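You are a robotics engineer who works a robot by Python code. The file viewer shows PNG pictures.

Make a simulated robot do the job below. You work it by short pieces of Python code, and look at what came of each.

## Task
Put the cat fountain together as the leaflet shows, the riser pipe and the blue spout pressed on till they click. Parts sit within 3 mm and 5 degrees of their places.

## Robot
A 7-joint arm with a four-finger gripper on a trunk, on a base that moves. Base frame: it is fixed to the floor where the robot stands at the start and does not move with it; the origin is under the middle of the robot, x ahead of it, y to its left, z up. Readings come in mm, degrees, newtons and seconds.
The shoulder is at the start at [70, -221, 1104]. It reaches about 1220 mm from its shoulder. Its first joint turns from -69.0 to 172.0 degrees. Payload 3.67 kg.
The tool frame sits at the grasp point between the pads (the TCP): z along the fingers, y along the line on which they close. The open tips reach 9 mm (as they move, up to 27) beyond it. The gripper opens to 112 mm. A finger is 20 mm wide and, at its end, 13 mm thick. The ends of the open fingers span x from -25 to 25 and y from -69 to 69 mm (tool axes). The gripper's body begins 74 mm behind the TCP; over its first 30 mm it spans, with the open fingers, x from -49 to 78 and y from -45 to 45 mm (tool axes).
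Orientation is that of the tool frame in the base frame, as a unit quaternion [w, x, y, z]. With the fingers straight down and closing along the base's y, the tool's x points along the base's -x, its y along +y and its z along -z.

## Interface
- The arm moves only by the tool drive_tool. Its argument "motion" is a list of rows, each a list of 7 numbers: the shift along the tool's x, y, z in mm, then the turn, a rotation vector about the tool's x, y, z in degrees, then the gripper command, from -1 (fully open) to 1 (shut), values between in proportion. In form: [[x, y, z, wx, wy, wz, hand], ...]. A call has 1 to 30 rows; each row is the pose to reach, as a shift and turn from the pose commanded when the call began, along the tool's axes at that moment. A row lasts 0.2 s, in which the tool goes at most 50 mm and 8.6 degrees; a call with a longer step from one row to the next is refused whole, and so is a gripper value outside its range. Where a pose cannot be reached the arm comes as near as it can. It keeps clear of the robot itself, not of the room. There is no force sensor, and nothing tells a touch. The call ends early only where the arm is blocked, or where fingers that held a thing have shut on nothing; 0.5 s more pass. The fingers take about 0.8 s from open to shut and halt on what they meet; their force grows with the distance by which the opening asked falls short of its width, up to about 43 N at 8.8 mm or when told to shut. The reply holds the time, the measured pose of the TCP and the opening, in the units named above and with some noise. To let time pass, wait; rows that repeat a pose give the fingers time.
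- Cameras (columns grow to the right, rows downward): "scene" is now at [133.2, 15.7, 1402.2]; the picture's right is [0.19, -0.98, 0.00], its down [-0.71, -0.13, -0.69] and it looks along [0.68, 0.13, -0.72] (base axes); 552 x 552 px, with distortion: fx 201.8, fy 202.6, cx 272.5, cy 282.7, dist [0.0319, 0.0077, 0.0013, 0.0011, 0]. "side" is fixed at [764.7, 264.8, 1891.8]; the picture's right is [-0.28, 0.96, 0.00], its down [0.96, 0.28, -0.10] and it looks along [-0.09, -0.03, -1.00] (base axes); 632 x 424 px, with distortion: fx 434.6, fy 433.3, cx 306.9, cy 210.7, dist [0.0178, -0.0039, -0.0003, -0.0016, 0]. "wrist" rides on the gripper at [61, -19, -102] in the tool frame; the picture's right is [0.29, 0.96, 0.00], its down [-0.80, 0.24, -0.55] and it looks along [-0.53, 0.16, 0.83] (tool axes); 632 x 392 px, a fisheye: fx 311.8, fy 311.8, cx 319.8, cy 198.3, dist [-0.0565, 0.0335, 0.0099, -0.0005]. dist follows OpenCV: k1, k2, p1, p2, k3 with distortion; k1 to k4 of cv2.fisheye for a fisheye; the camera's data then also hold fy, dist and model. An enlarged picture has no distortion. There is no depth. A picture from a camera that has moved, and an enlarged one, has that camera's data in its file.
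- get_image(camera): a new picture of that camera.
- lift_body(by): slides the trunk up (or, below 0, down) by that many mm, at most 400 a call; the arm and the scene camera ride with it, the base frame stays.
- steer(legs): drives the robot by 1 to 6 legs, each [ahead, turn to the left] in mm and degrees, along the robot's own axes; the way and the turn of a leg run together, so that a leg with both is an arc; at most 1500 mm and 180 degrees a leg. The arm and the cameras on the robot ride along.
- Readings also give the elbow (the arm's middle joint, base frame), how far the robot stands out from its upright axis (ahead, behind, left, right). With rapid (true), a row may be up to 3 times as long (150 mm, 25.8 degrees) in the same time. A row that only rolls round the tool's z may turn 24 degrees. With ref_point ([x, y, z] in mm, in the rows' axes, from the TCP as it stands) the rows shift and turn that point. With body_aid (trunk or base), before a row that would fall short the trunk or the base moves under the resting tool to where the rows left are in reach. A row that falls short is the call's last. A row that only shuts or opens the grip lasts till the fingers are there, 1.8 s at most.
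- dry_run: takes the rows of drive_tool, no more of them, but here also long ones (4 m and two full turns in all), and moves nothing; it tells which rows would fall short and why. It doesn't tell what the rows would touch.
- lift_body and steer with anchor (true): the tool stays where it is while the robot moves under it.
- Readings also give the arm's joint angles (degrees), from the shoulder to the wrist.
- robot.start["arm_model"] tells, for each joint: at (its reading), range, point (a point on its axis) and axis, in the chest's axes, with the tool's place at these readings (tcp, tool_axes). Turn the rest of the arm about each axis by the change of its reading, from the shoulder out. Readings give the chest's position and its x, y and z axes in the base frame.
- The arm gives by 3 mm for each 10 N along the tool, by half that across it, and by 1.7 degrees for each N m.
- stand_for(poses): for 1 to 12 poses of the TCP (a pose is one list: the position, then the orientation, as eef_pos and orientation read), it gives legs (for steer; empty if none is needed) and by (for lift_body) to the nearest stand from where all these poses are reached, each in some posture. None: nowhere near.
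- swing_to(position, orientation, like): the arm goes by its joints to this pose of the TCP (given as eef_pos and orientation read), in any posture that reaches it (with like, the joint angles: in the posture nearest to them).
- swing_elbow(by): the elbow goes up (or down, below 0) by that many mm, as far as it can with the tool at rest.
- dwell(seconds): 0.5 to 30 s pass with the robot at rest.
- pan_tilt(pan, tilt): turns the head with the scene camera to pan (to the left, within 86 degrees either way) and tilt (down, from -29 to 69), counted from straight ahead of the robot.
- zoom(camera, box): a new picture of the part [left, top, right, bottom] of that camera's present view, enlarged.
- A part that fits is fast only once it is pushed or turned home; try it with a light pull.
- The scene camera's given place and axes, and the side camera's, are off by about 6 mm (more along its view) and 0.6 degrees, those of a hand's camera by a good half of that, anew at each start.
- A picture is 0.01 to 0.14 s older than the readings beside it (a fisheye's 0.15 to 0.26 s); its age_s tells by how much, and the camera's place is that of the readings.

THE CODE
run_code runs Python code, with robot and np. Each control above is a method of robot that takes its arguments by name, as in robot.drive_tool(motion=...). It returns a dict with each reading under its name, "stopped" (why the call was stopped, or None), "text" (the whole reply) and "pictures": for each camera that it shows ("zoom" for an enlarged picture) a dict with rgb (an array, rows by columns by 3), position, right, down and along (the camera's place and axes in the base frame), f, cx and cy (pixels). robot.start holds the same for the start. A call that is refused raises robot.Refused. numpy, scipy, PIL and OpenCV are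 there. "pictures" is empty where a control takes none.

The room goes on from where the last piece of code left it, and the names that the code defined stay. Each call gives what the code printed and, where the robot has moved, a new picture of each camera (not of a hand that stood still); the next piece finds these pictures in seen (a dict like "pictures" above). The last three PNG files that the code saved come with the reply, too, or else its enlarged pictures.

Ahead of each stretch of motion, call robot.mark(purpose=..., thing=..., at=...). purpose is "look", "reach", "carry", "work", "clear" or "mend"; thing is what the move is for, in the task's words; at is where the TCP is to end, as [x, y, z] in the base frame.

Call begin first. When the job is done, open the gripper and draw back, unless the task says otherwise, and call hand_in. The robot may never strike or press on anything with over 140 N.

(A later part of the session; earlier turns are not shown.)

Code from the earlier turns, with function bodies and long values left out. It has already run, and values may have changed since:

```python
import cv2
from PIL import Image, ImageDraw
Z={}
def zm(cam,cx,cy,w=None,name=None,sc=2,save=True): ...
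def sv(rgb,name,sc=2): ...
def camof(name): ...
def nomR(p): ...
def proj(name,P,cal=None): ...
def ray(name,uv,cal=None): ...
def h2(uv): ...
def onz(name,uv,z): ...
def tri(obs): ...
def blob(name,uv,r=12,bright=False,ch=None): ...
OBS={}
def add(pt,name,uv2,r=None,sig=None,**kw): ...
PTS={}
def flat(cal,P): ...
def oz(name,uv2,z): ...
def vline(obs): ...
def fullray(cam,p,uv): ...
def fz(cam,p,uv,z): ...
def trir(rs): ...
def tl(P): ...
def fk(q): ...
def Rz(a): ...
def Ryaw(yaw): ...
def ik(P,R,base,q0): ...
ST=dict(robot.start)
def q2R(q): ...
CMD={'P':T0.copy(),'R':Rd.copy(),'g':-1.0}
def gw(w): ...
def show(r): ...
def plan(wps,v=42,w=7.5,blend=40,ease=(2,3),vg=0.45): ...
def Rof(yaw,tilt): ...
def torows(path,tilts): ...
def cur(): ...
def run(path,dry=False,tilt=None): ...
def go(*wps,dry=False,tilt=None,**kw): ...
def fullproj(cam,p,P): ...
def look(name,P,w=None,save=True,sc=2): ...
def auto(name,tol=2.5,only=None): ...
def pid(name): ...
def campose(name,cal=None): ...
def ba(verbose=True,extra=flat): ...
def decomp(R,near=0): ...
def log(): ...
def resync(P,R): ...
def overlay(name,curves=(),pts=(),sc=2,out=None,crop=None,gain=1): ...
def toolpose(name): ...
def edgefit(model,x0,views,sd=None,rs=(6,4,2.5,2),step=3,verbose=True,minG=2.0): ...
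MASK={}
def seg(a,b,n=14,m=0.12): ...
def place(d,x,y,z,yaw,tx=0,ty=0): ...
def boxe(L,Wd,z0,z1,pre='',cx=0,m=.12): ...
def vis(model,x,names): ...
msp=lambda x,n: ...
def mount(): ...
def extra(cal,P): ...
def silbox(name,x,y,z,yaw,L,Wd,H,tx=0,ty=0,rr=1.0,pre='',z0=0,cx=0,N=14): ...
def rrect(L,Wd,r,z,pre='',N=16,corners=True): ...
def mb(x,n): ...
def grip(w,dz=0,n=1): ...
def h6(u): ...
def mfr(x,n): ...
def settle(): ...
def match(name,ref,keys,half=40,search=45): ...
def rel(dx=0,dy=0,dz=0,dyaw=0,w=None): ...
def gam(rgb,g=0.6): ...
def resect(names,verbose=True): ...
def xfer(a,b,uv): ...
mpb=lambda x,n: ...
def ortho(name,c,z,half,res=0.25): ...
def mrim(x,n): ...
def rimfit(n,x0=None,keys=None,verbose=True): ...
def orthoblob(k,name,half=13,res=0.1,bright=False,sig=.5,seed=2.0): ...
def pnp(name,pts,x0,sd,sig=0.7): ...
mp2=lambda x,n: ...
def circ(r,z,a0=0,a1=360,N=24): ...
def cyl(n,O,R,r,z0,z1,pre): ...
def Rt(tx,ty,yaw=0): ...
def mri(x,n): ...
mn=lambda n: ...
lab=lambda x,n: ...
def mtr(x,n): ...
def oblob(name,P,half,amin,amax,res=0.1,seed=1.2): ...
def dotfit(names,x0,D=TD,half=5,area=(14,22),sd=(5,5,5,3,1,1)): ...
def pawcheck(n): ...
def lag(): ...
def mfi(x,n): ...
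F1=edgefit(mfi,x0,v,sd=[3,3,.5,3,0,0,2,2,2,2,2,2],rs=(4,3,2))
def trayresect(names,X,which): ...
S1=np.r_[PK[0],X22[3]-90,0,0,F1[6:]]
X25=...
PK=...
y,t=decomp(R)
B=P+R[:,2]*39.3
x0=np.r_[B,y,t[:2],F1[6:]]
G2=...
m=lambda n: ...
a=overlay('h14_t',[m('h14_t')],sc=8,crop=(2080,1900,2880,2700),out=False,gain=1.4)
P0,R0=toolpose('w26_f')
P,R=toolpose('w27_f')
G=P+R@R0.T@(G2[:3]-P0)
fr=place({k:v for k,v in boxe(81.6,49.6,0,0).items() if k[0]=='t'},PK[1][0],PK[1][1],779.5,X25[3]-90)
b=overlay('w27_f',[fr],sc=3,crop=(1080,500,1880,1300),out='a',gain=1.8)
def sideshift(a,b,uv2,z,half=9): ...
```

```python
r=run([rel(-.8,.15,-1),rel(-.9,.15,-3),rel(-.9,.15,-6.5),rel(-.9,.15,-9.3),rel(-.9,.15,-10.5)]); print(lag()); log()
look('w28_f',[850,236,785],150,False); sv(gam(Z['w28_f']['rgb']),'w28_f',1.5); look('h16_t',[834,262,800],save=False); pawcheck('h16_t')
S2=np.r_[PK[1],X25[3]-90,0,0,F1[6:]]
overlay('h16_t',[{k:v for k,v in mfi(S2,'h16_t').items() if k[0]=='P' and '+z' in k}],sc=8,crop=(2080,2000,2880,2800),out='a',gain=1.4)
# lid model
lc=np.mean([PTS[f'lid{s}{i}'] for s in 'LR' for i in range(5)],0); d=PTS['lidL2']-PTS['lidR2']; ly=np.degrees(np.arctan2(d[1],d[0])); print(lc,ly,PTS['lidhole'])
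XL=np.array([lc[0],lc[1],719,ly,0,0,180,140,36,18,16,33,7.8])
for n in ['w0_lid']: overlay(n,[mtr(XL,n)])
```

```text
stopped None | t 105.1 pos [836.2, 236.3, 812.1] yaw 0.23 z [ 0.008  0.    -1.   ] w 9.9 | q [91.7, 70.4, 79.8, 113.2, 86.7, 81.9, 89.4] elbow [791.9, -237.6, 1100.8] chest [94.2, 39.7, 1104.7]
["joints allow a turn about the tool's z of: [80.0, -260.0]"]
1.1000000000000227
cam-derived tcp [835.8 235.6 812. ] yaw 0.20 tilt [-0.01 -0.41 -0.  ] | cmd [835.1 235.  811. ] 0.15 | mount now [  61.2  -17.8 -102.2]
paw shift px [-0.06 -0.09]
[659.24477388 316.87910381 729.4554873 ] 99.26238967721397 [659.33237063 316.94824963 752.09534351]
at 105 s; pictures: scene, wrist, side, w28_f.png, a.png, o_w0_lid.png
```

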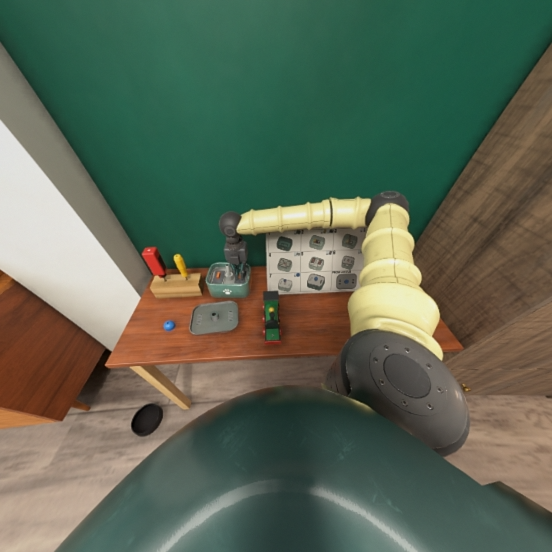

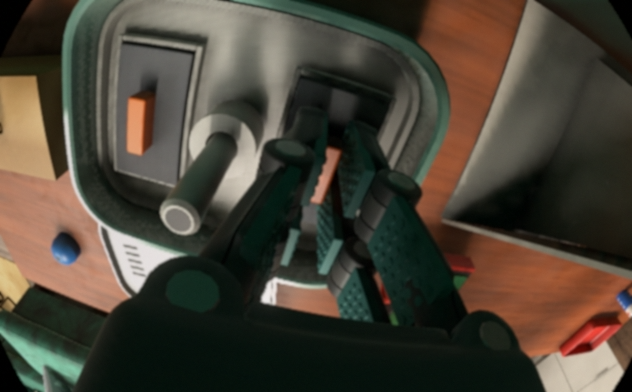

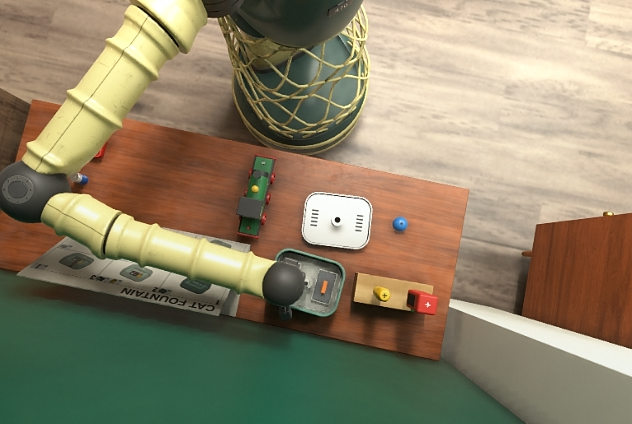

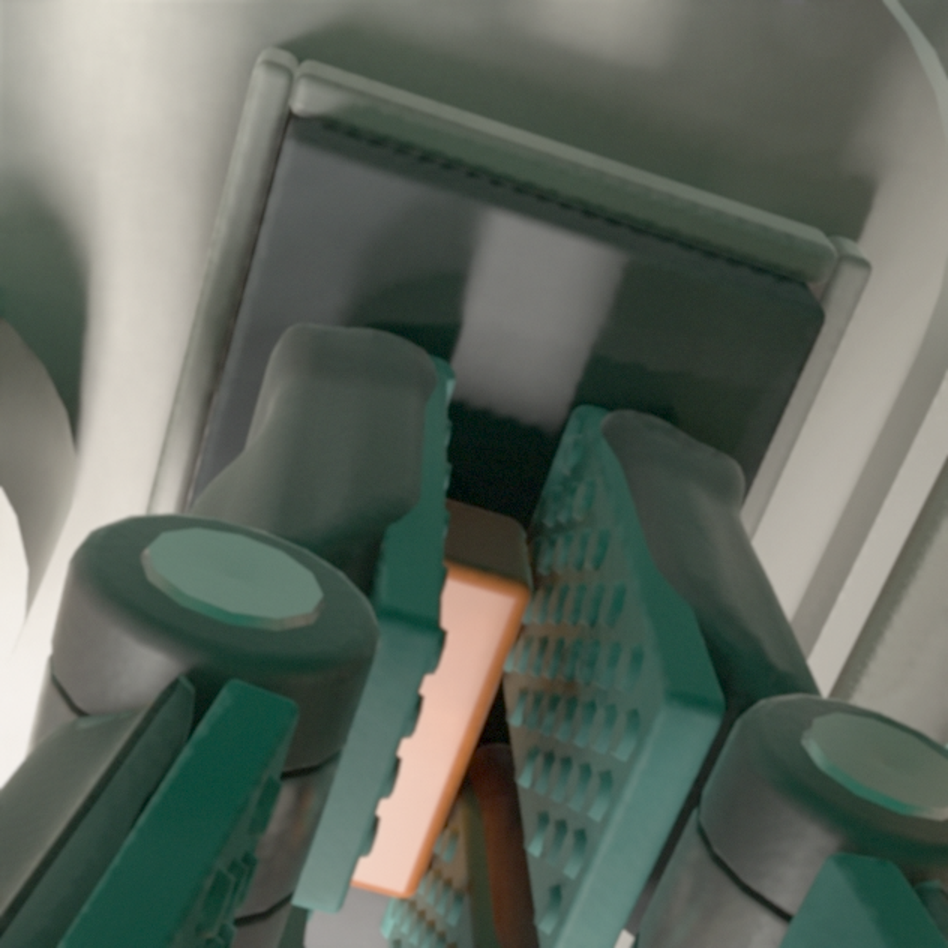

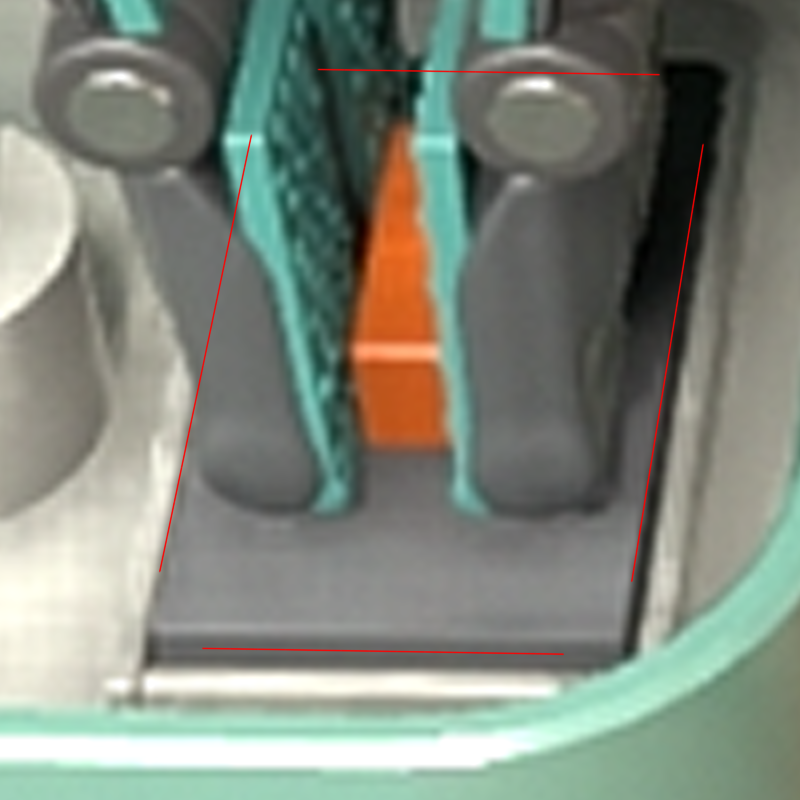

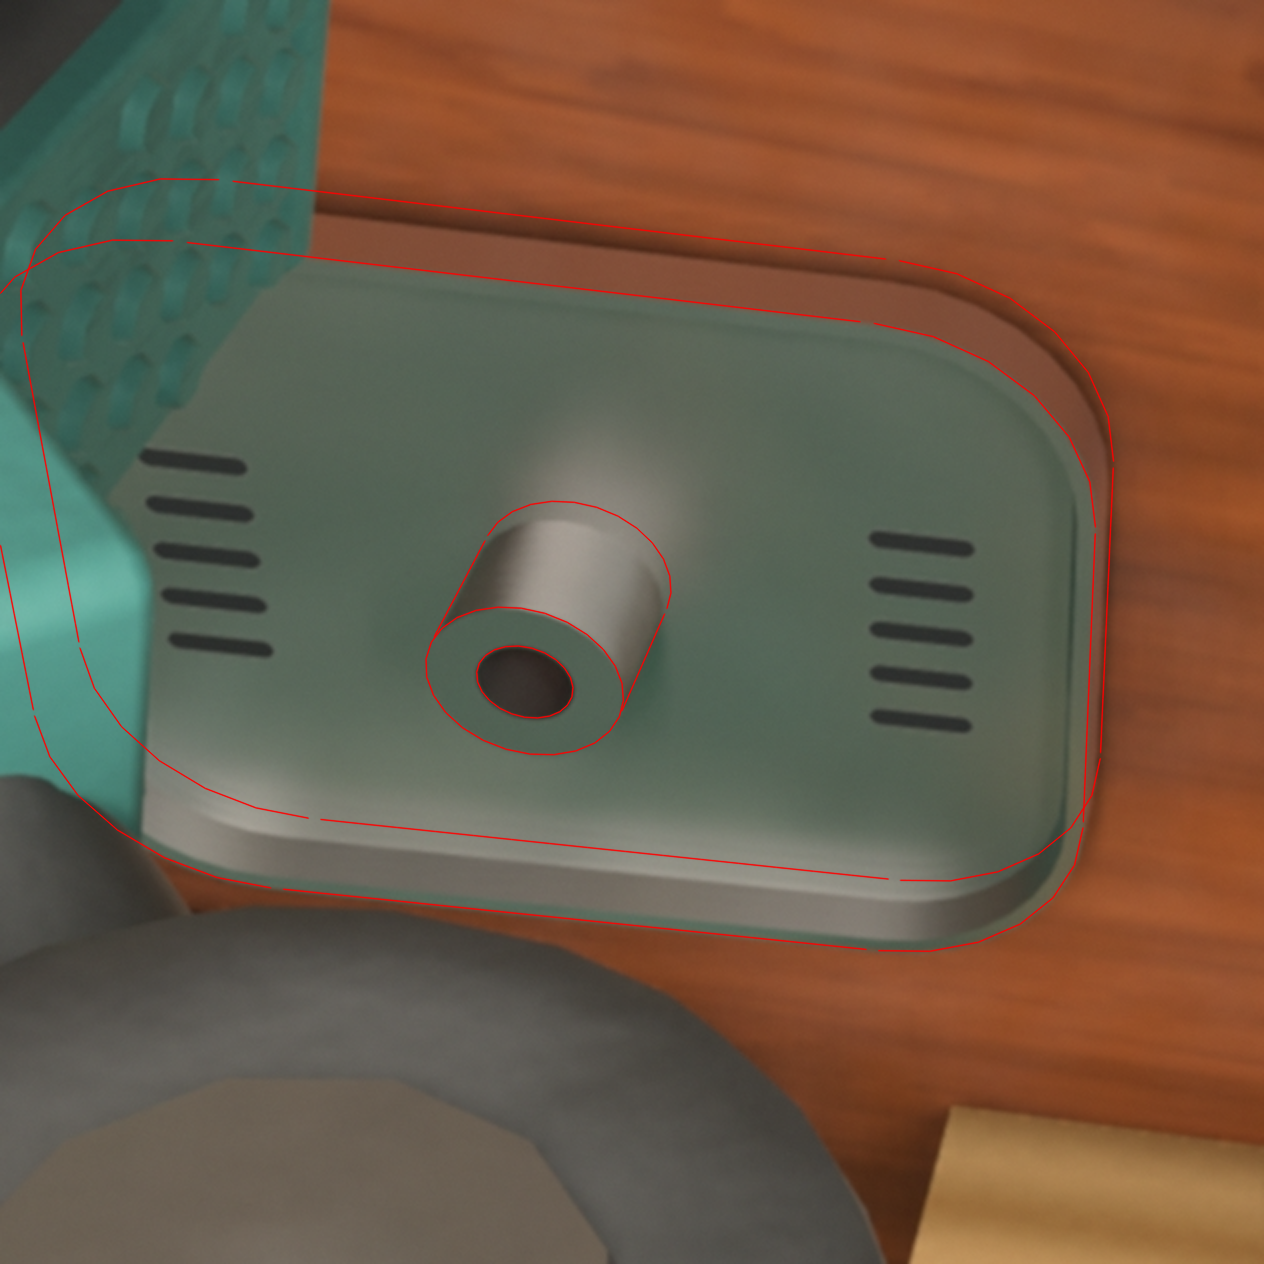

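```python
robot.mark(purpose='clear',thing='second filter',at=[835,235,885])
r=grip(19)
robot.mark(purpose='reach',thing='lid',at=[659.3,316.9,760])
r=go((834,234.5,900,0.2,gw(19)),(659,316.6,868,9.2,gw(48)),(659,316.6,793,9.2,gw(48)),blend=[25,40],v=40,tilt=[0,.1,0])
if r:
    settle()
    look('w29_l',[659,317,735],380); look('h17_t',[834,282,800]); zm('side',306,283,None,'s_b29'); pawcheck('h17_t')
    print([orthoblob(k,'w29_l') for k in ['lidhole']+[f'lid{s}{i}' for i in range(5) for s in 'LR']])
```

```text
stopped None | t 105.8 pos [836.1, 235.7, 811.4] yaw 0.23 z [ 0.006  0.002 -1.   ] w 19.2 | q [90.8, 70.5, 80.8, 113.2, 86.6, 82.1, 89.3] elbow [792.8, -239.5, 1099.6] chest [94.3, 39.8, 1104.7]
["joints allow a turn about the tool's z of: [80.0, -260.0]"]
stopped None | t 108.5 pos [659.8, 319.8, 793.8] yaw 8.83 z [ 0.0063 -0.0035 -1.    ] w 47.5 | q [89.1, 57.7, 79.9, 125.1, 83.1, 81.8, 105.6] elbow [822.0, -124.0, 1090.0] chest [95.1, 41.0, 1103.4]
["joints allow a turn about the tool's z of: [60.0, -270.0]"]
stopped None | t 109.0 pos [659.9, 319.4, 793.6] yaw 8.83 z [ 0.0063 -0.0035 -1.    ] w 47.5 | q [89.1, 57.8, 79.9, 125.1, 83.0, 81.7, 105.5] elbow [822.0, -124.0, 1090.0] chest [95.0, 40.9, 1103.4]
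cam-derived tcp [657.7 318.5 793.7] yaw 8.89 tilt [-0.23 -0.39 -0.  ] | cmd [659.  316.6 793. ] 9.20 | mount now [  59.   -18.1 -102.5]
paw shift px [ 0.28 -0.03]
fail lidL0
fail lidL1
fail lidR1
fail lidR2
fail lidR3
[array([-1.3,  0.1]), None, array([ 1.9, -0. ]), None, None, array([-1.2, -0.1]), None, array([-1.2, -0.1]), None, array([-1.2, -0.1]), array([-1.4, -0. ])]
at 109 s; pictures: scene, wrist, side, w29_l.png, h17_t.png, s_b29.png
```

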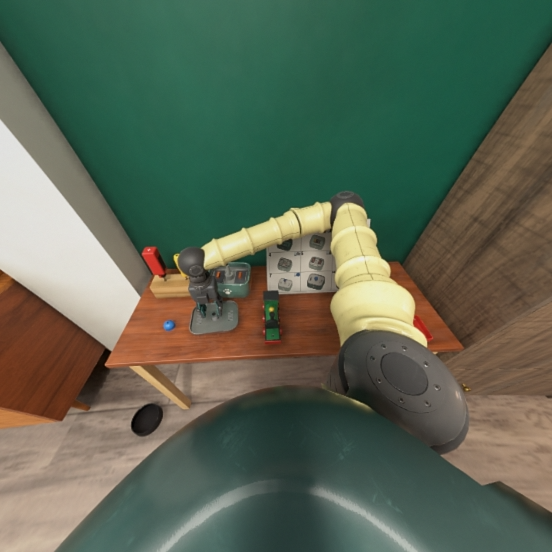

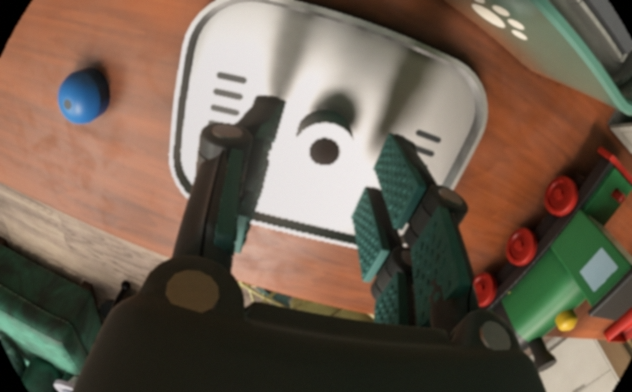

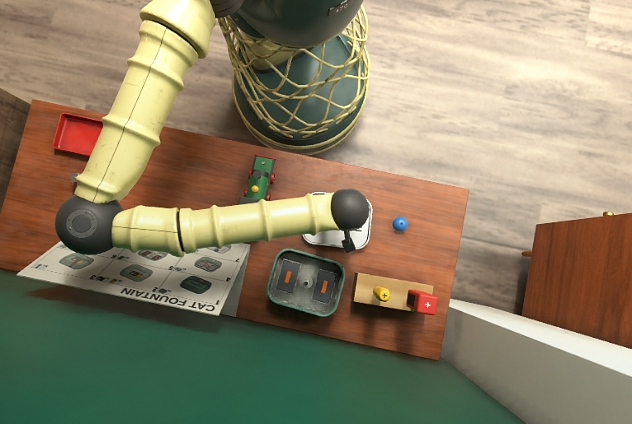

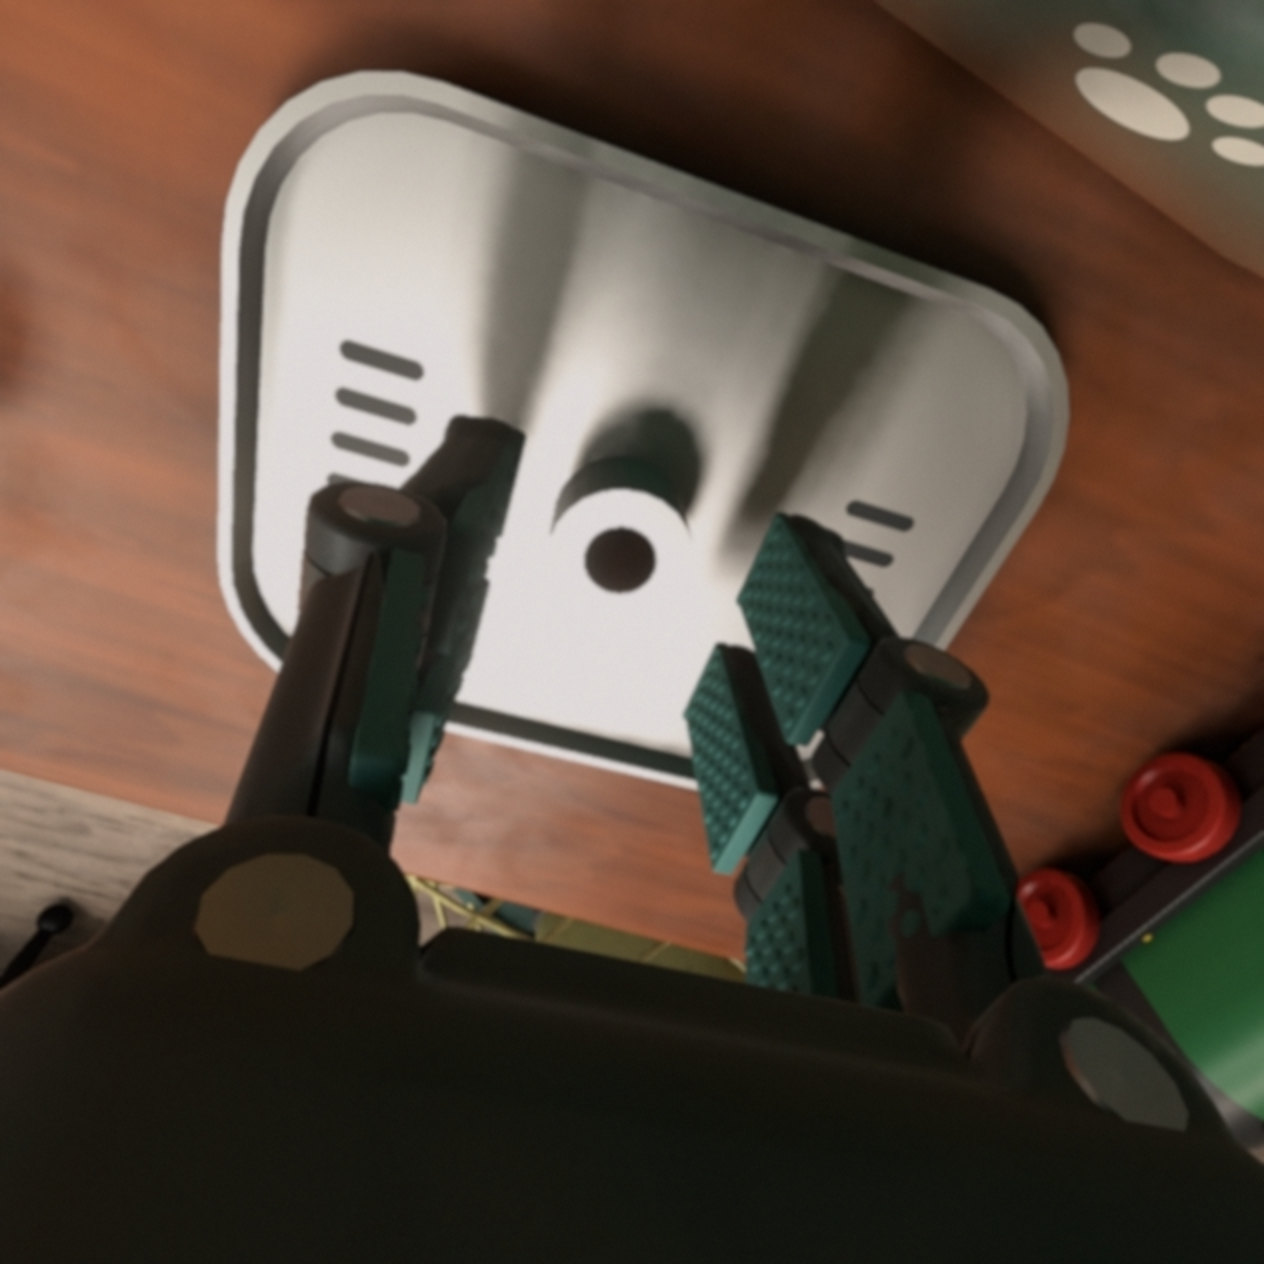

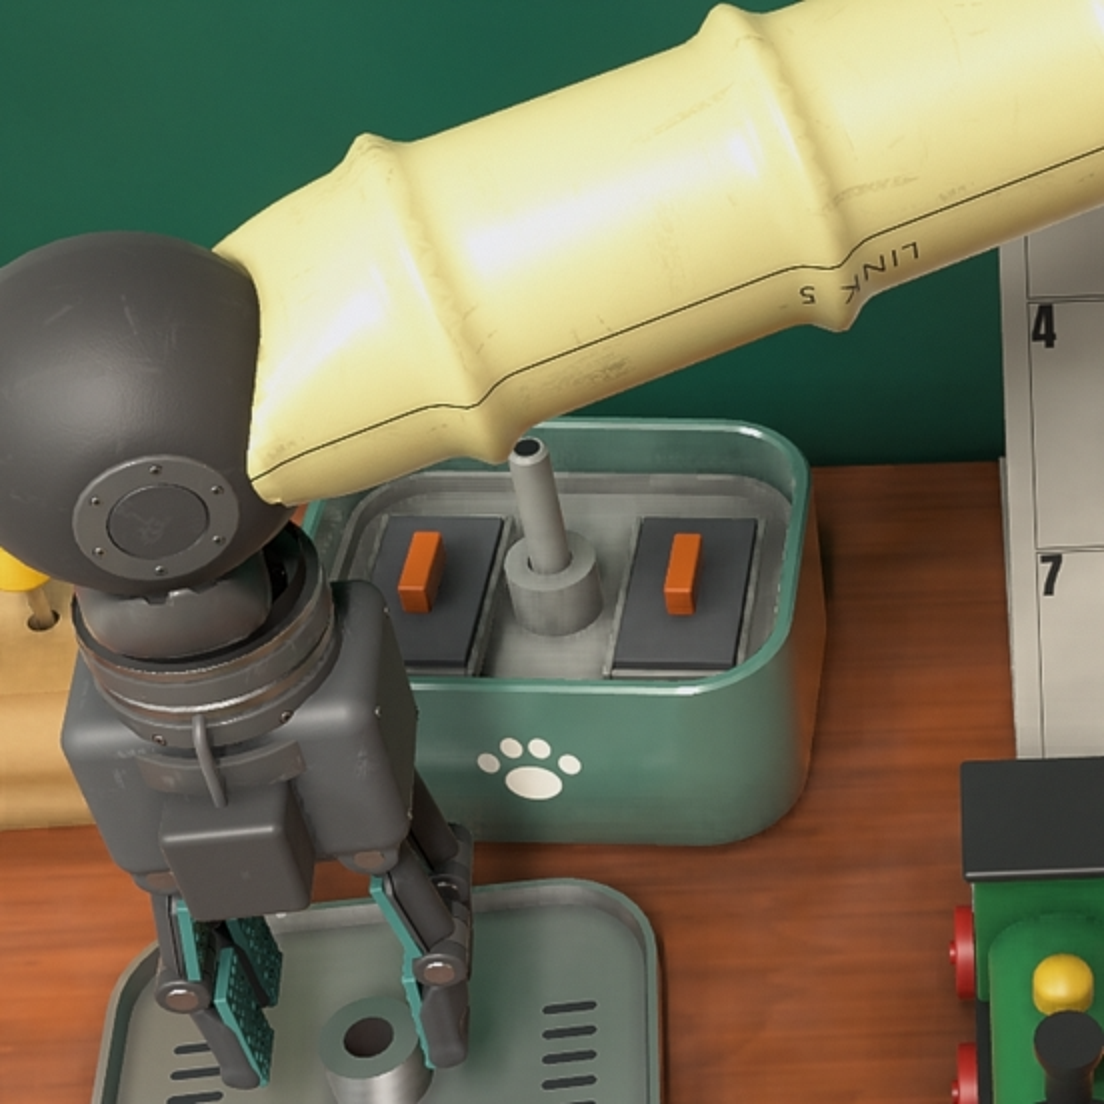

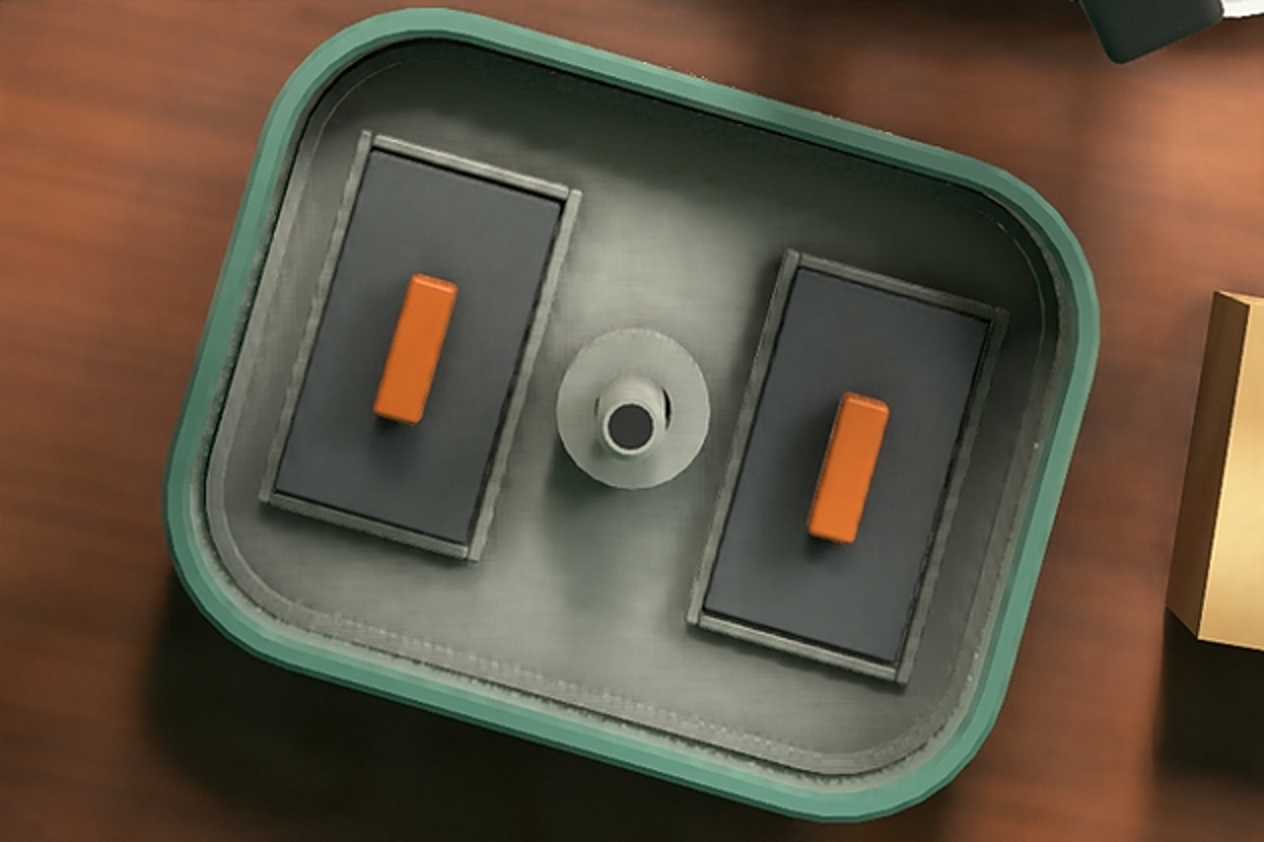

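```python
ok=True
for S in (S1,S2):
    v={n:[k for k in vis(mfi,S,[n])[n] if k[0]=='T'] for n in ['s_b29','h17_t']}
    x=edgefit(mfi,S,v,sd=[3,3,3,2,0,0,0,0,0,0,0,0],rs=(3,2),verbose=False); print(x[:4].round(2),S[:4].round(2)); ok&=abs(x[2]-S[2])<1.2
del OBS['lidR0']['w29_l']; resect(['w29_l']); P,R=toolpose('w29_l'); d=np.array([659.3,316.9,760.3])-P; dy=ly-90-decomp(R)[0]; print(d,dy)
if ok:
    r=run([rel(d[0]*a,d[1]*a*.9,d[2]*b,dy*a*.8) for a,b in [(.6,.2),(1,.55),(1,.85),(1,.97),(1,1)]],tilt=[.1,.3,0])
    r=grip(20); log()
    if 25<ST['gripper_width']<33:
        robot.mark(purpose='carry',thing='lid',at=[834.2,282.2,838])
        g=CMD['g']
        r=go((660,315,918,9,g),(833.6,281.6,918,.2,g),(833.6,281.6,896,.2,g),blend=[45,15],v=36,ease=(3,3)); settle()
        look('w30_l',[834,282,870],380); look('h18_t',[834,282,835]); zm('side',306,283,None,'s_b30'); pawcheck('h18_t')
```

```text
[833.48 329.2  773.13   1.75] [833.88 329.87 772.88   0.31]
[835.12 235.41 773.13   0.12] [833.97 235.7  772.92   0.26]
w29 [ 1.2   0.02  0.22  0.02 -0.03  0.04] cost 0.9 tcp [658.93 318.55 793.89]
[  0.37373909  -1.64706773 -33.59378305] 0.341628661192118
stopped None | t 110.4 pos [660.7, 317.1, 758.9] yaw 9.29 z [-0.0037 -0.0043 -1.    ] w 47.5 | q [84.9, 57.6, 79.8, 123.9, 79.7, 79.7, 104.6] elbow [817.8, -123.9, 1074.6] chest [95.7, 39.9, 1108.9]
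["joints allow a turn about the tool's z of: [70.0, -270.0]"]
stopped None | t 111.2 pos [660.8, 316.9, 758.6] yaw 9.29 z [-0.0022  0.0018 -1.    ] w 27.9 | q [84.9, 57.8, 79.8, 124.0, 79.6, 79.3, 104.5] elbow [819.5, -129.8, 1073.6] chest [95.2, 39.8, 1108.1]
["joints allow a turn about the tool's z of: [70.0, -270.0]"]
cam-derived tcp [659.3 316.4 758.7] yaw 9.31 tilt [0.21 0.24 0.  ] | cmd [659.4 315.1 759.4] 9.47 | mount now [  60.1  -18.  -102.5]
stopped None | t 114.2 pos [834.2, 282.0, 895.4] yaw 0.34 z [-0.008 -0.002 -1.   ] w 27.9 | q [96.6, 65.7, 83.5, 110.1, 92.7, 88.7, 90.6] elbow [805.3, -200.3, 1128.4] chest [95.6, 40.2, 1103.3]
["joints allow a turn about the tool's z of: [80.0, -260.0]"]
stopped None | t 114.7 pos [834.2, 282.0, 895.9] yaw 0.34 z [-0.008 -0.    -1.   ] w 27.9 | q [96.6, 65.7, 83.5, 110.2, 92.7, 88.7, 90.6] elbow [805.3, -200.3, 1128.4] chest [95.6, 40.2, 1103.3]
cam-derived tcp [833.6 281.4 896.2] yaw 0.28 tilt [0.02 0.35 0.  ] | cmd [833.6 281.6 896. ] 0.20 | mount now [  60.7  -17.8 -102.8]
paw shift px [-0.04  0.05]
at 115 s; pictures: scene, wrist, side, w30_l.png, h18_t.png, s_b30.png
```

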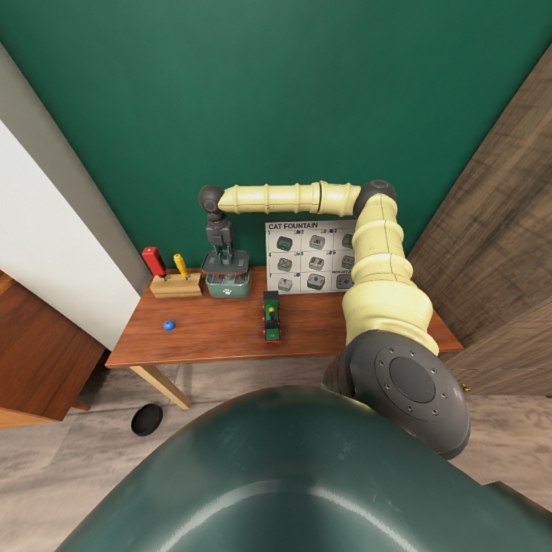

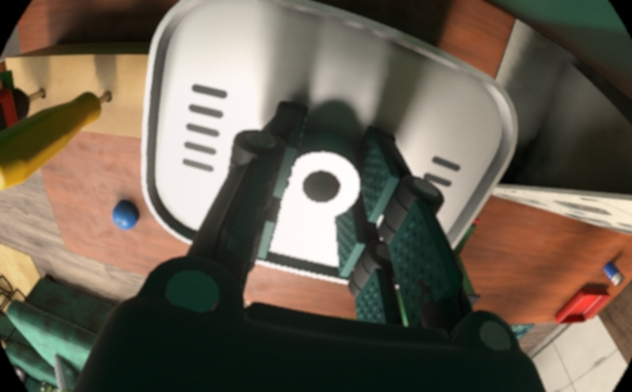

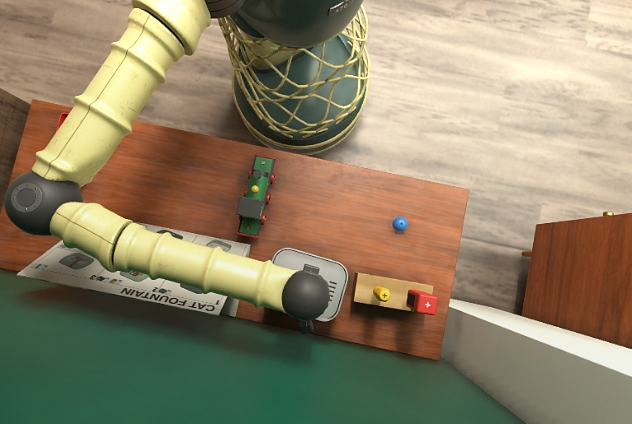

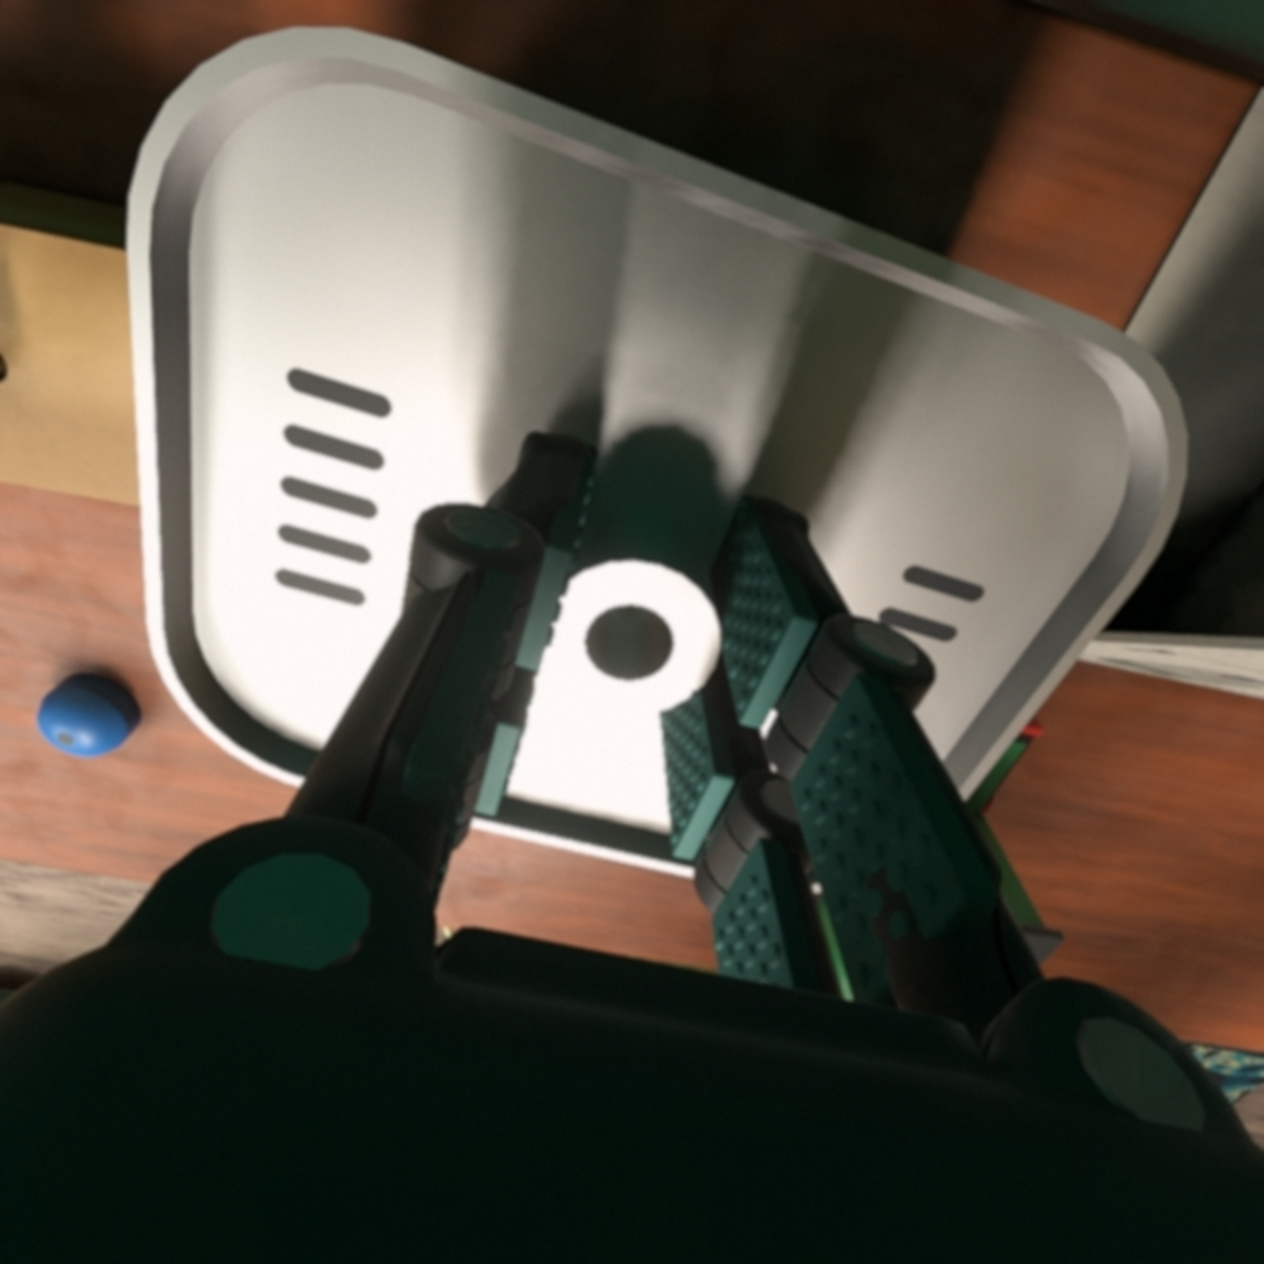

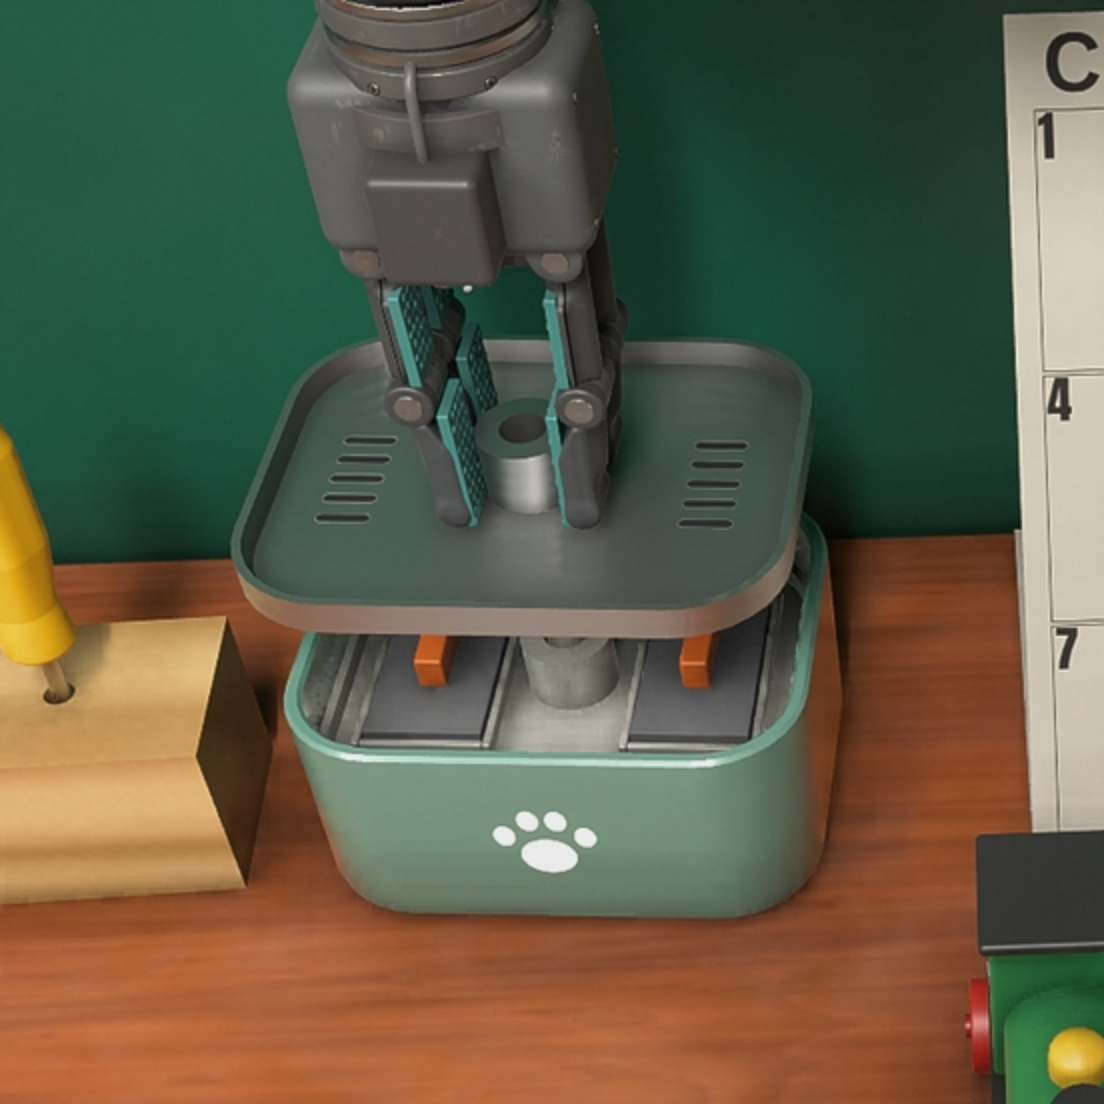

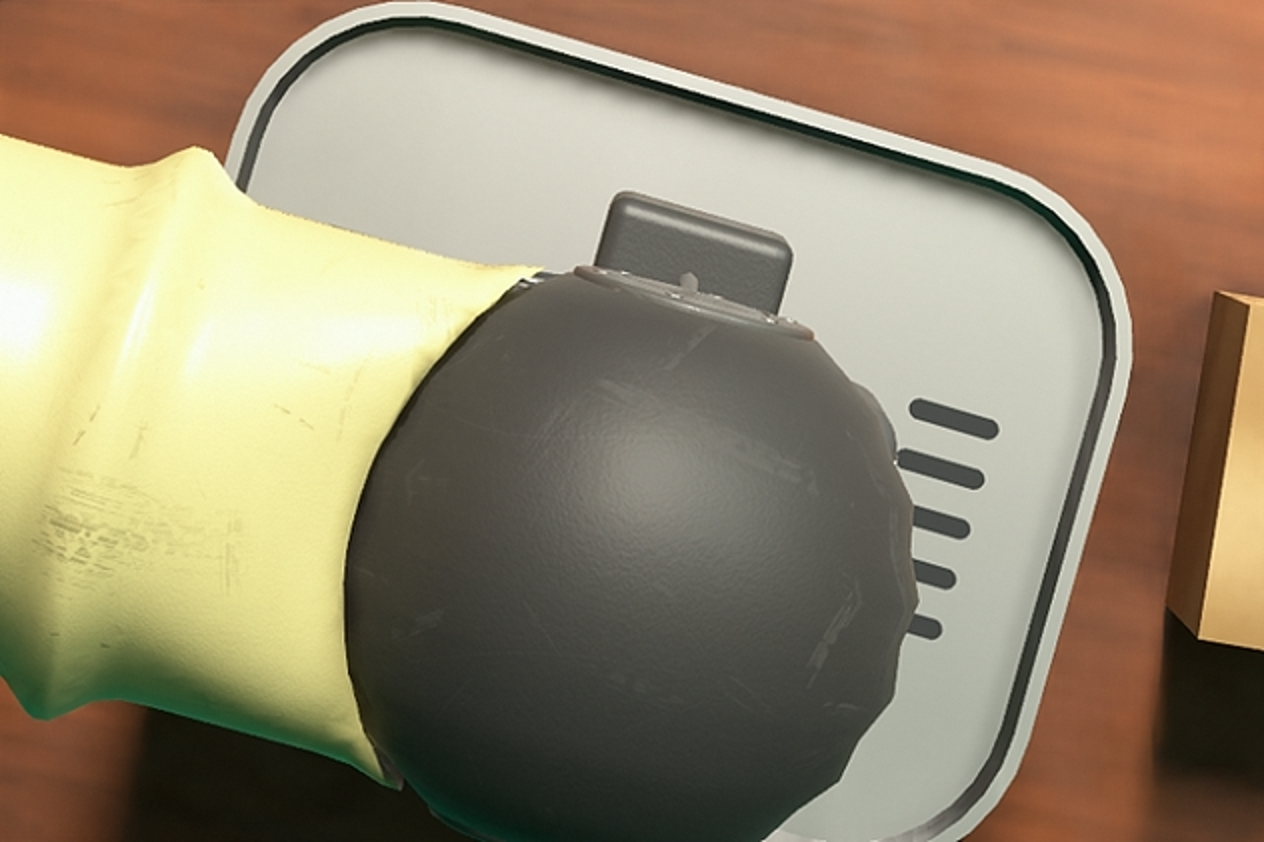

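```python
LD=np.array([(PTS[f'lid{s}{i}']-[lc[0],lc[1],719])@Rz(ly) for s in 'LR' for i in range(5)])
def mlid(x,n):
    O=np.array(x[:3]);R=Rt(x[4],x[5],x[3]); d=rrect(x[6],x[7],x[8],x[9],'o'); d.update(rrect(x[6],x[7],x[8],x[10],'b'))
    for i,c in enumerate(LD):
        t=np.linspace(-90,90,4); a=circ(x[12],0,-90,90,4)+[x[11],0,0]; d[f's{i}']=np.vstack([a,seg((x[11],x[12],0),(-x[11],x[12],0),4,.2),-a,seg((-x[11],-x[12],0),(x[11],-x[12],0),4,.2)])+c
    return {k:v@R.T+O for k,v in d.items()}
sl=[f's{i}' for i in range(10)]; oo=[k for k in rrect(1,1,.1,0,'o')]
XL=edgefit(mlid,[lc[0],lc[1],719,ly,0,0,180,140,36,18,5,7,2],{'s_lid':oo+sl,'w0_lid':['o-y','b+y','bc0','oc3']+sl[:5],'h_basin':['o-y','b+y']+sl},sd=[.01,.01,0,0,0,0,2,2,2,2,2,1,1],rs=(3,2),verbose=False); print(XL.round(2))
MASK['s_b30']=[[(0,120),(200,135),(260,200),(560,255),(860,370),(905,450),(925,600),(860,760),(770,842),(0,842)]]
L30=edgefit(mlid,np.r_[834,281.8,856,90.2,0,.2,XL[6:]],{'s_b30':['o+y','o+x','oc0','oc1']+sl[:5],'h18_t':sl+['b+y']},sd=[3,3,3,2,.3,.3]+[0]*7,rs=(3,2,1.5))
look('w30_s',PTS['spout'],None,False); auto('w30_s',4,only=['spout']); resect(['w30_s'])
edgefit(mlid,L30,{'w30_l':['o+x','o-y','oc3','oc2']+sl[:5]+['s9']},sd=[3,3,3,2,.3,.3]+[0]*7,rs=(4,3,2))
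```

```text
[659.25 316.88 719.    99.26   0.     0.   180.12 140.11  36.41  18.22   6.27   6.85   1.88]
fit [833.8  281.89 856.47  90.    -0.22   0.18 180.12 140.11  36.41  18.22   6.27   6.85   1.88]
   s_b30 {'o+y': (16, 0.1), 'o+x': (16, 0.0), 'oc0': (7, 0.3), 'oc1': (4, 0.0), 's0': (16, -0.4), 's1': (13, -0.3), 's2': (10, -0.2), 's3': (7, -0.3), 's4': (6, -0.3)}
   h18_t {'s0': (16, 0.6), 's1': (16, 0.5), 's2': (16, 0.6), 's3': (16, 0.5), 's4': (16, 0.4), 's5': (16, 0.5), 's6': (16, 0.6), 's7': (16, 0.5), 's8': (16, 0.4), 's9': (16, 0.5), 'b+y': (16, -0.1)}
w30_s {'spout': 0.56}
w30 [ 0.12  0.28  0.06  0.02 -0.   -0.02] cost 0.1 tcp [833.75 281.75 896.22]
fit [833.12 281.71 856.34  89.87  -0.07   0.17 180.12 140.11  36.41  18.22   6.27   6.85   1.88]
   w30_l {'o+x': (16, 0.0), 'o-y': (16, -0.2), 'oc3': (7, -0.2), 'oc2': (6, 0.2), 's0': (16, 0.1), 's1': (16, 0.1), 's2': (16, 0.1), 's3': (16, 0.0), 's4': (16, -0.0), 's9': (16, 0.2)}
at 115 s; pictures: 384_zoom.png
```

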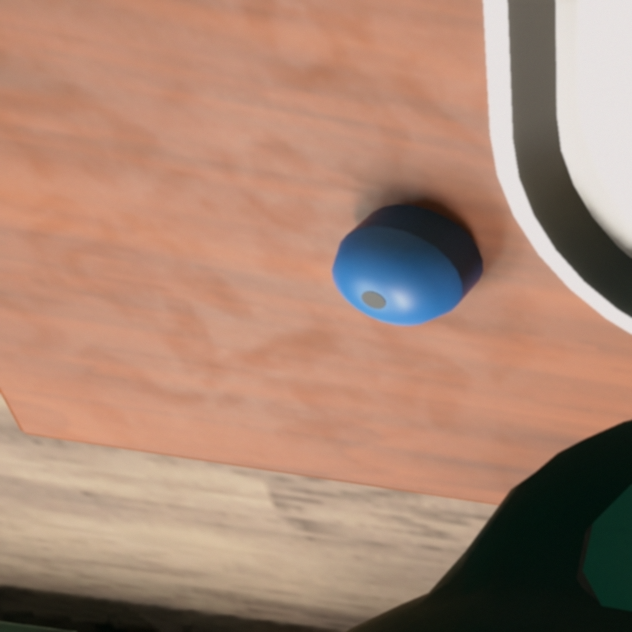

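```python
r=run([rel(.2,.2,-z,.1) for z in (3,8,14,20)]); print(lag())
if lag()<3.5:
    r=run([rel(.1,.1,-z) for z in (7,17,26,32,36,39,41)],tilt=[.15,.2,0]); print(lag()); log()
look('h19_t',[834,282,800]); zm('side',306,283,None,'s_b31'); pawcheck('h19_t')
MASK['s_b31']=MASK['s_b30']
L31=edgefit(mlid,np.r_[834.2,282.2,ST['eef_pos'][2]-39.5,90.1,0,0,XL[6:]],{'s_b31':['o+y','o+x','oc0','oc1']+sl[:5],'h19_t':sl+['b+y']},sd=[3,3,3,2,.3,.3]+[0]*7,rs=(3,2,1.5))
```

```text
stopped None | t 116.0 pos [834.5, 282.3, 875.0] yaw 0.34 z [-0.008 -0.    -1.   ] w 27.9 | q [93.7, 65.6, 84.7, 110.1, 91.1, 87.6, 90.6] elbow [803.6, -201.4, 1116.7] chest [95.6, 39.8, 1104.1]
["joints allow a turn about the tool's z of: [80.0, -260.0]"]
-1.0
stopped None | t 117.6 pos [835.7, 281.9, 836.4] yaw 0.34 z [ 0.002  0.004 -1.   ] w 27.9 | q [91.8, 65.5, 82.6, 110.1, 88.6, 84.2, 90.9] elbow [808.4, -196.1, 1107.6] chest [95.4, 39.7, 1104.2]
["joints allow a turn about the tool's z of: [80.0, -260.0]"]
1.3999999999999773
cam-derived tcp [834.5 281.9 837.8] yaw 0.17 tilt [ 0.2  -0.06  0.  ] | cmd [833.9 281.9 835. ] 0.30 | mount now [  60.4  -18.4 -103.7]
paw shift px [ 0.1 -0. ]
fit [834.38 282.56 797.95  90.01   0.02   0.2  180.12 140.11  36.41  18.22   6.27   6.85   1.88]
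   s_b31 {'o+y': (16, -0.1), 'o+x': (16, 0.0), 'oc0': (7, 0.1), 'oc1': (6, 0.1), 's0': (16, -0.3), 's1': (12, -0.2), 's2': (8, -0.3), 's3': (5, -0.2), 's4': (2, -0.2)}
   h19_t {'s0': (16, 0.5), 's1': (16, 0.5), 's2': (16, 0.5), 's3': (16, 0.4), 's4': (16, 0.5), 's5': (16, 0.5), 's6': (16, 0.5), 's7': (16, 0.5), 's8': (16, 0.4), 's9': (16, 0.5), 'b+y': (16, 0.0)}
at 118 s; pictures: scene, wrist, side, h19_t.png, s_b31.png
```

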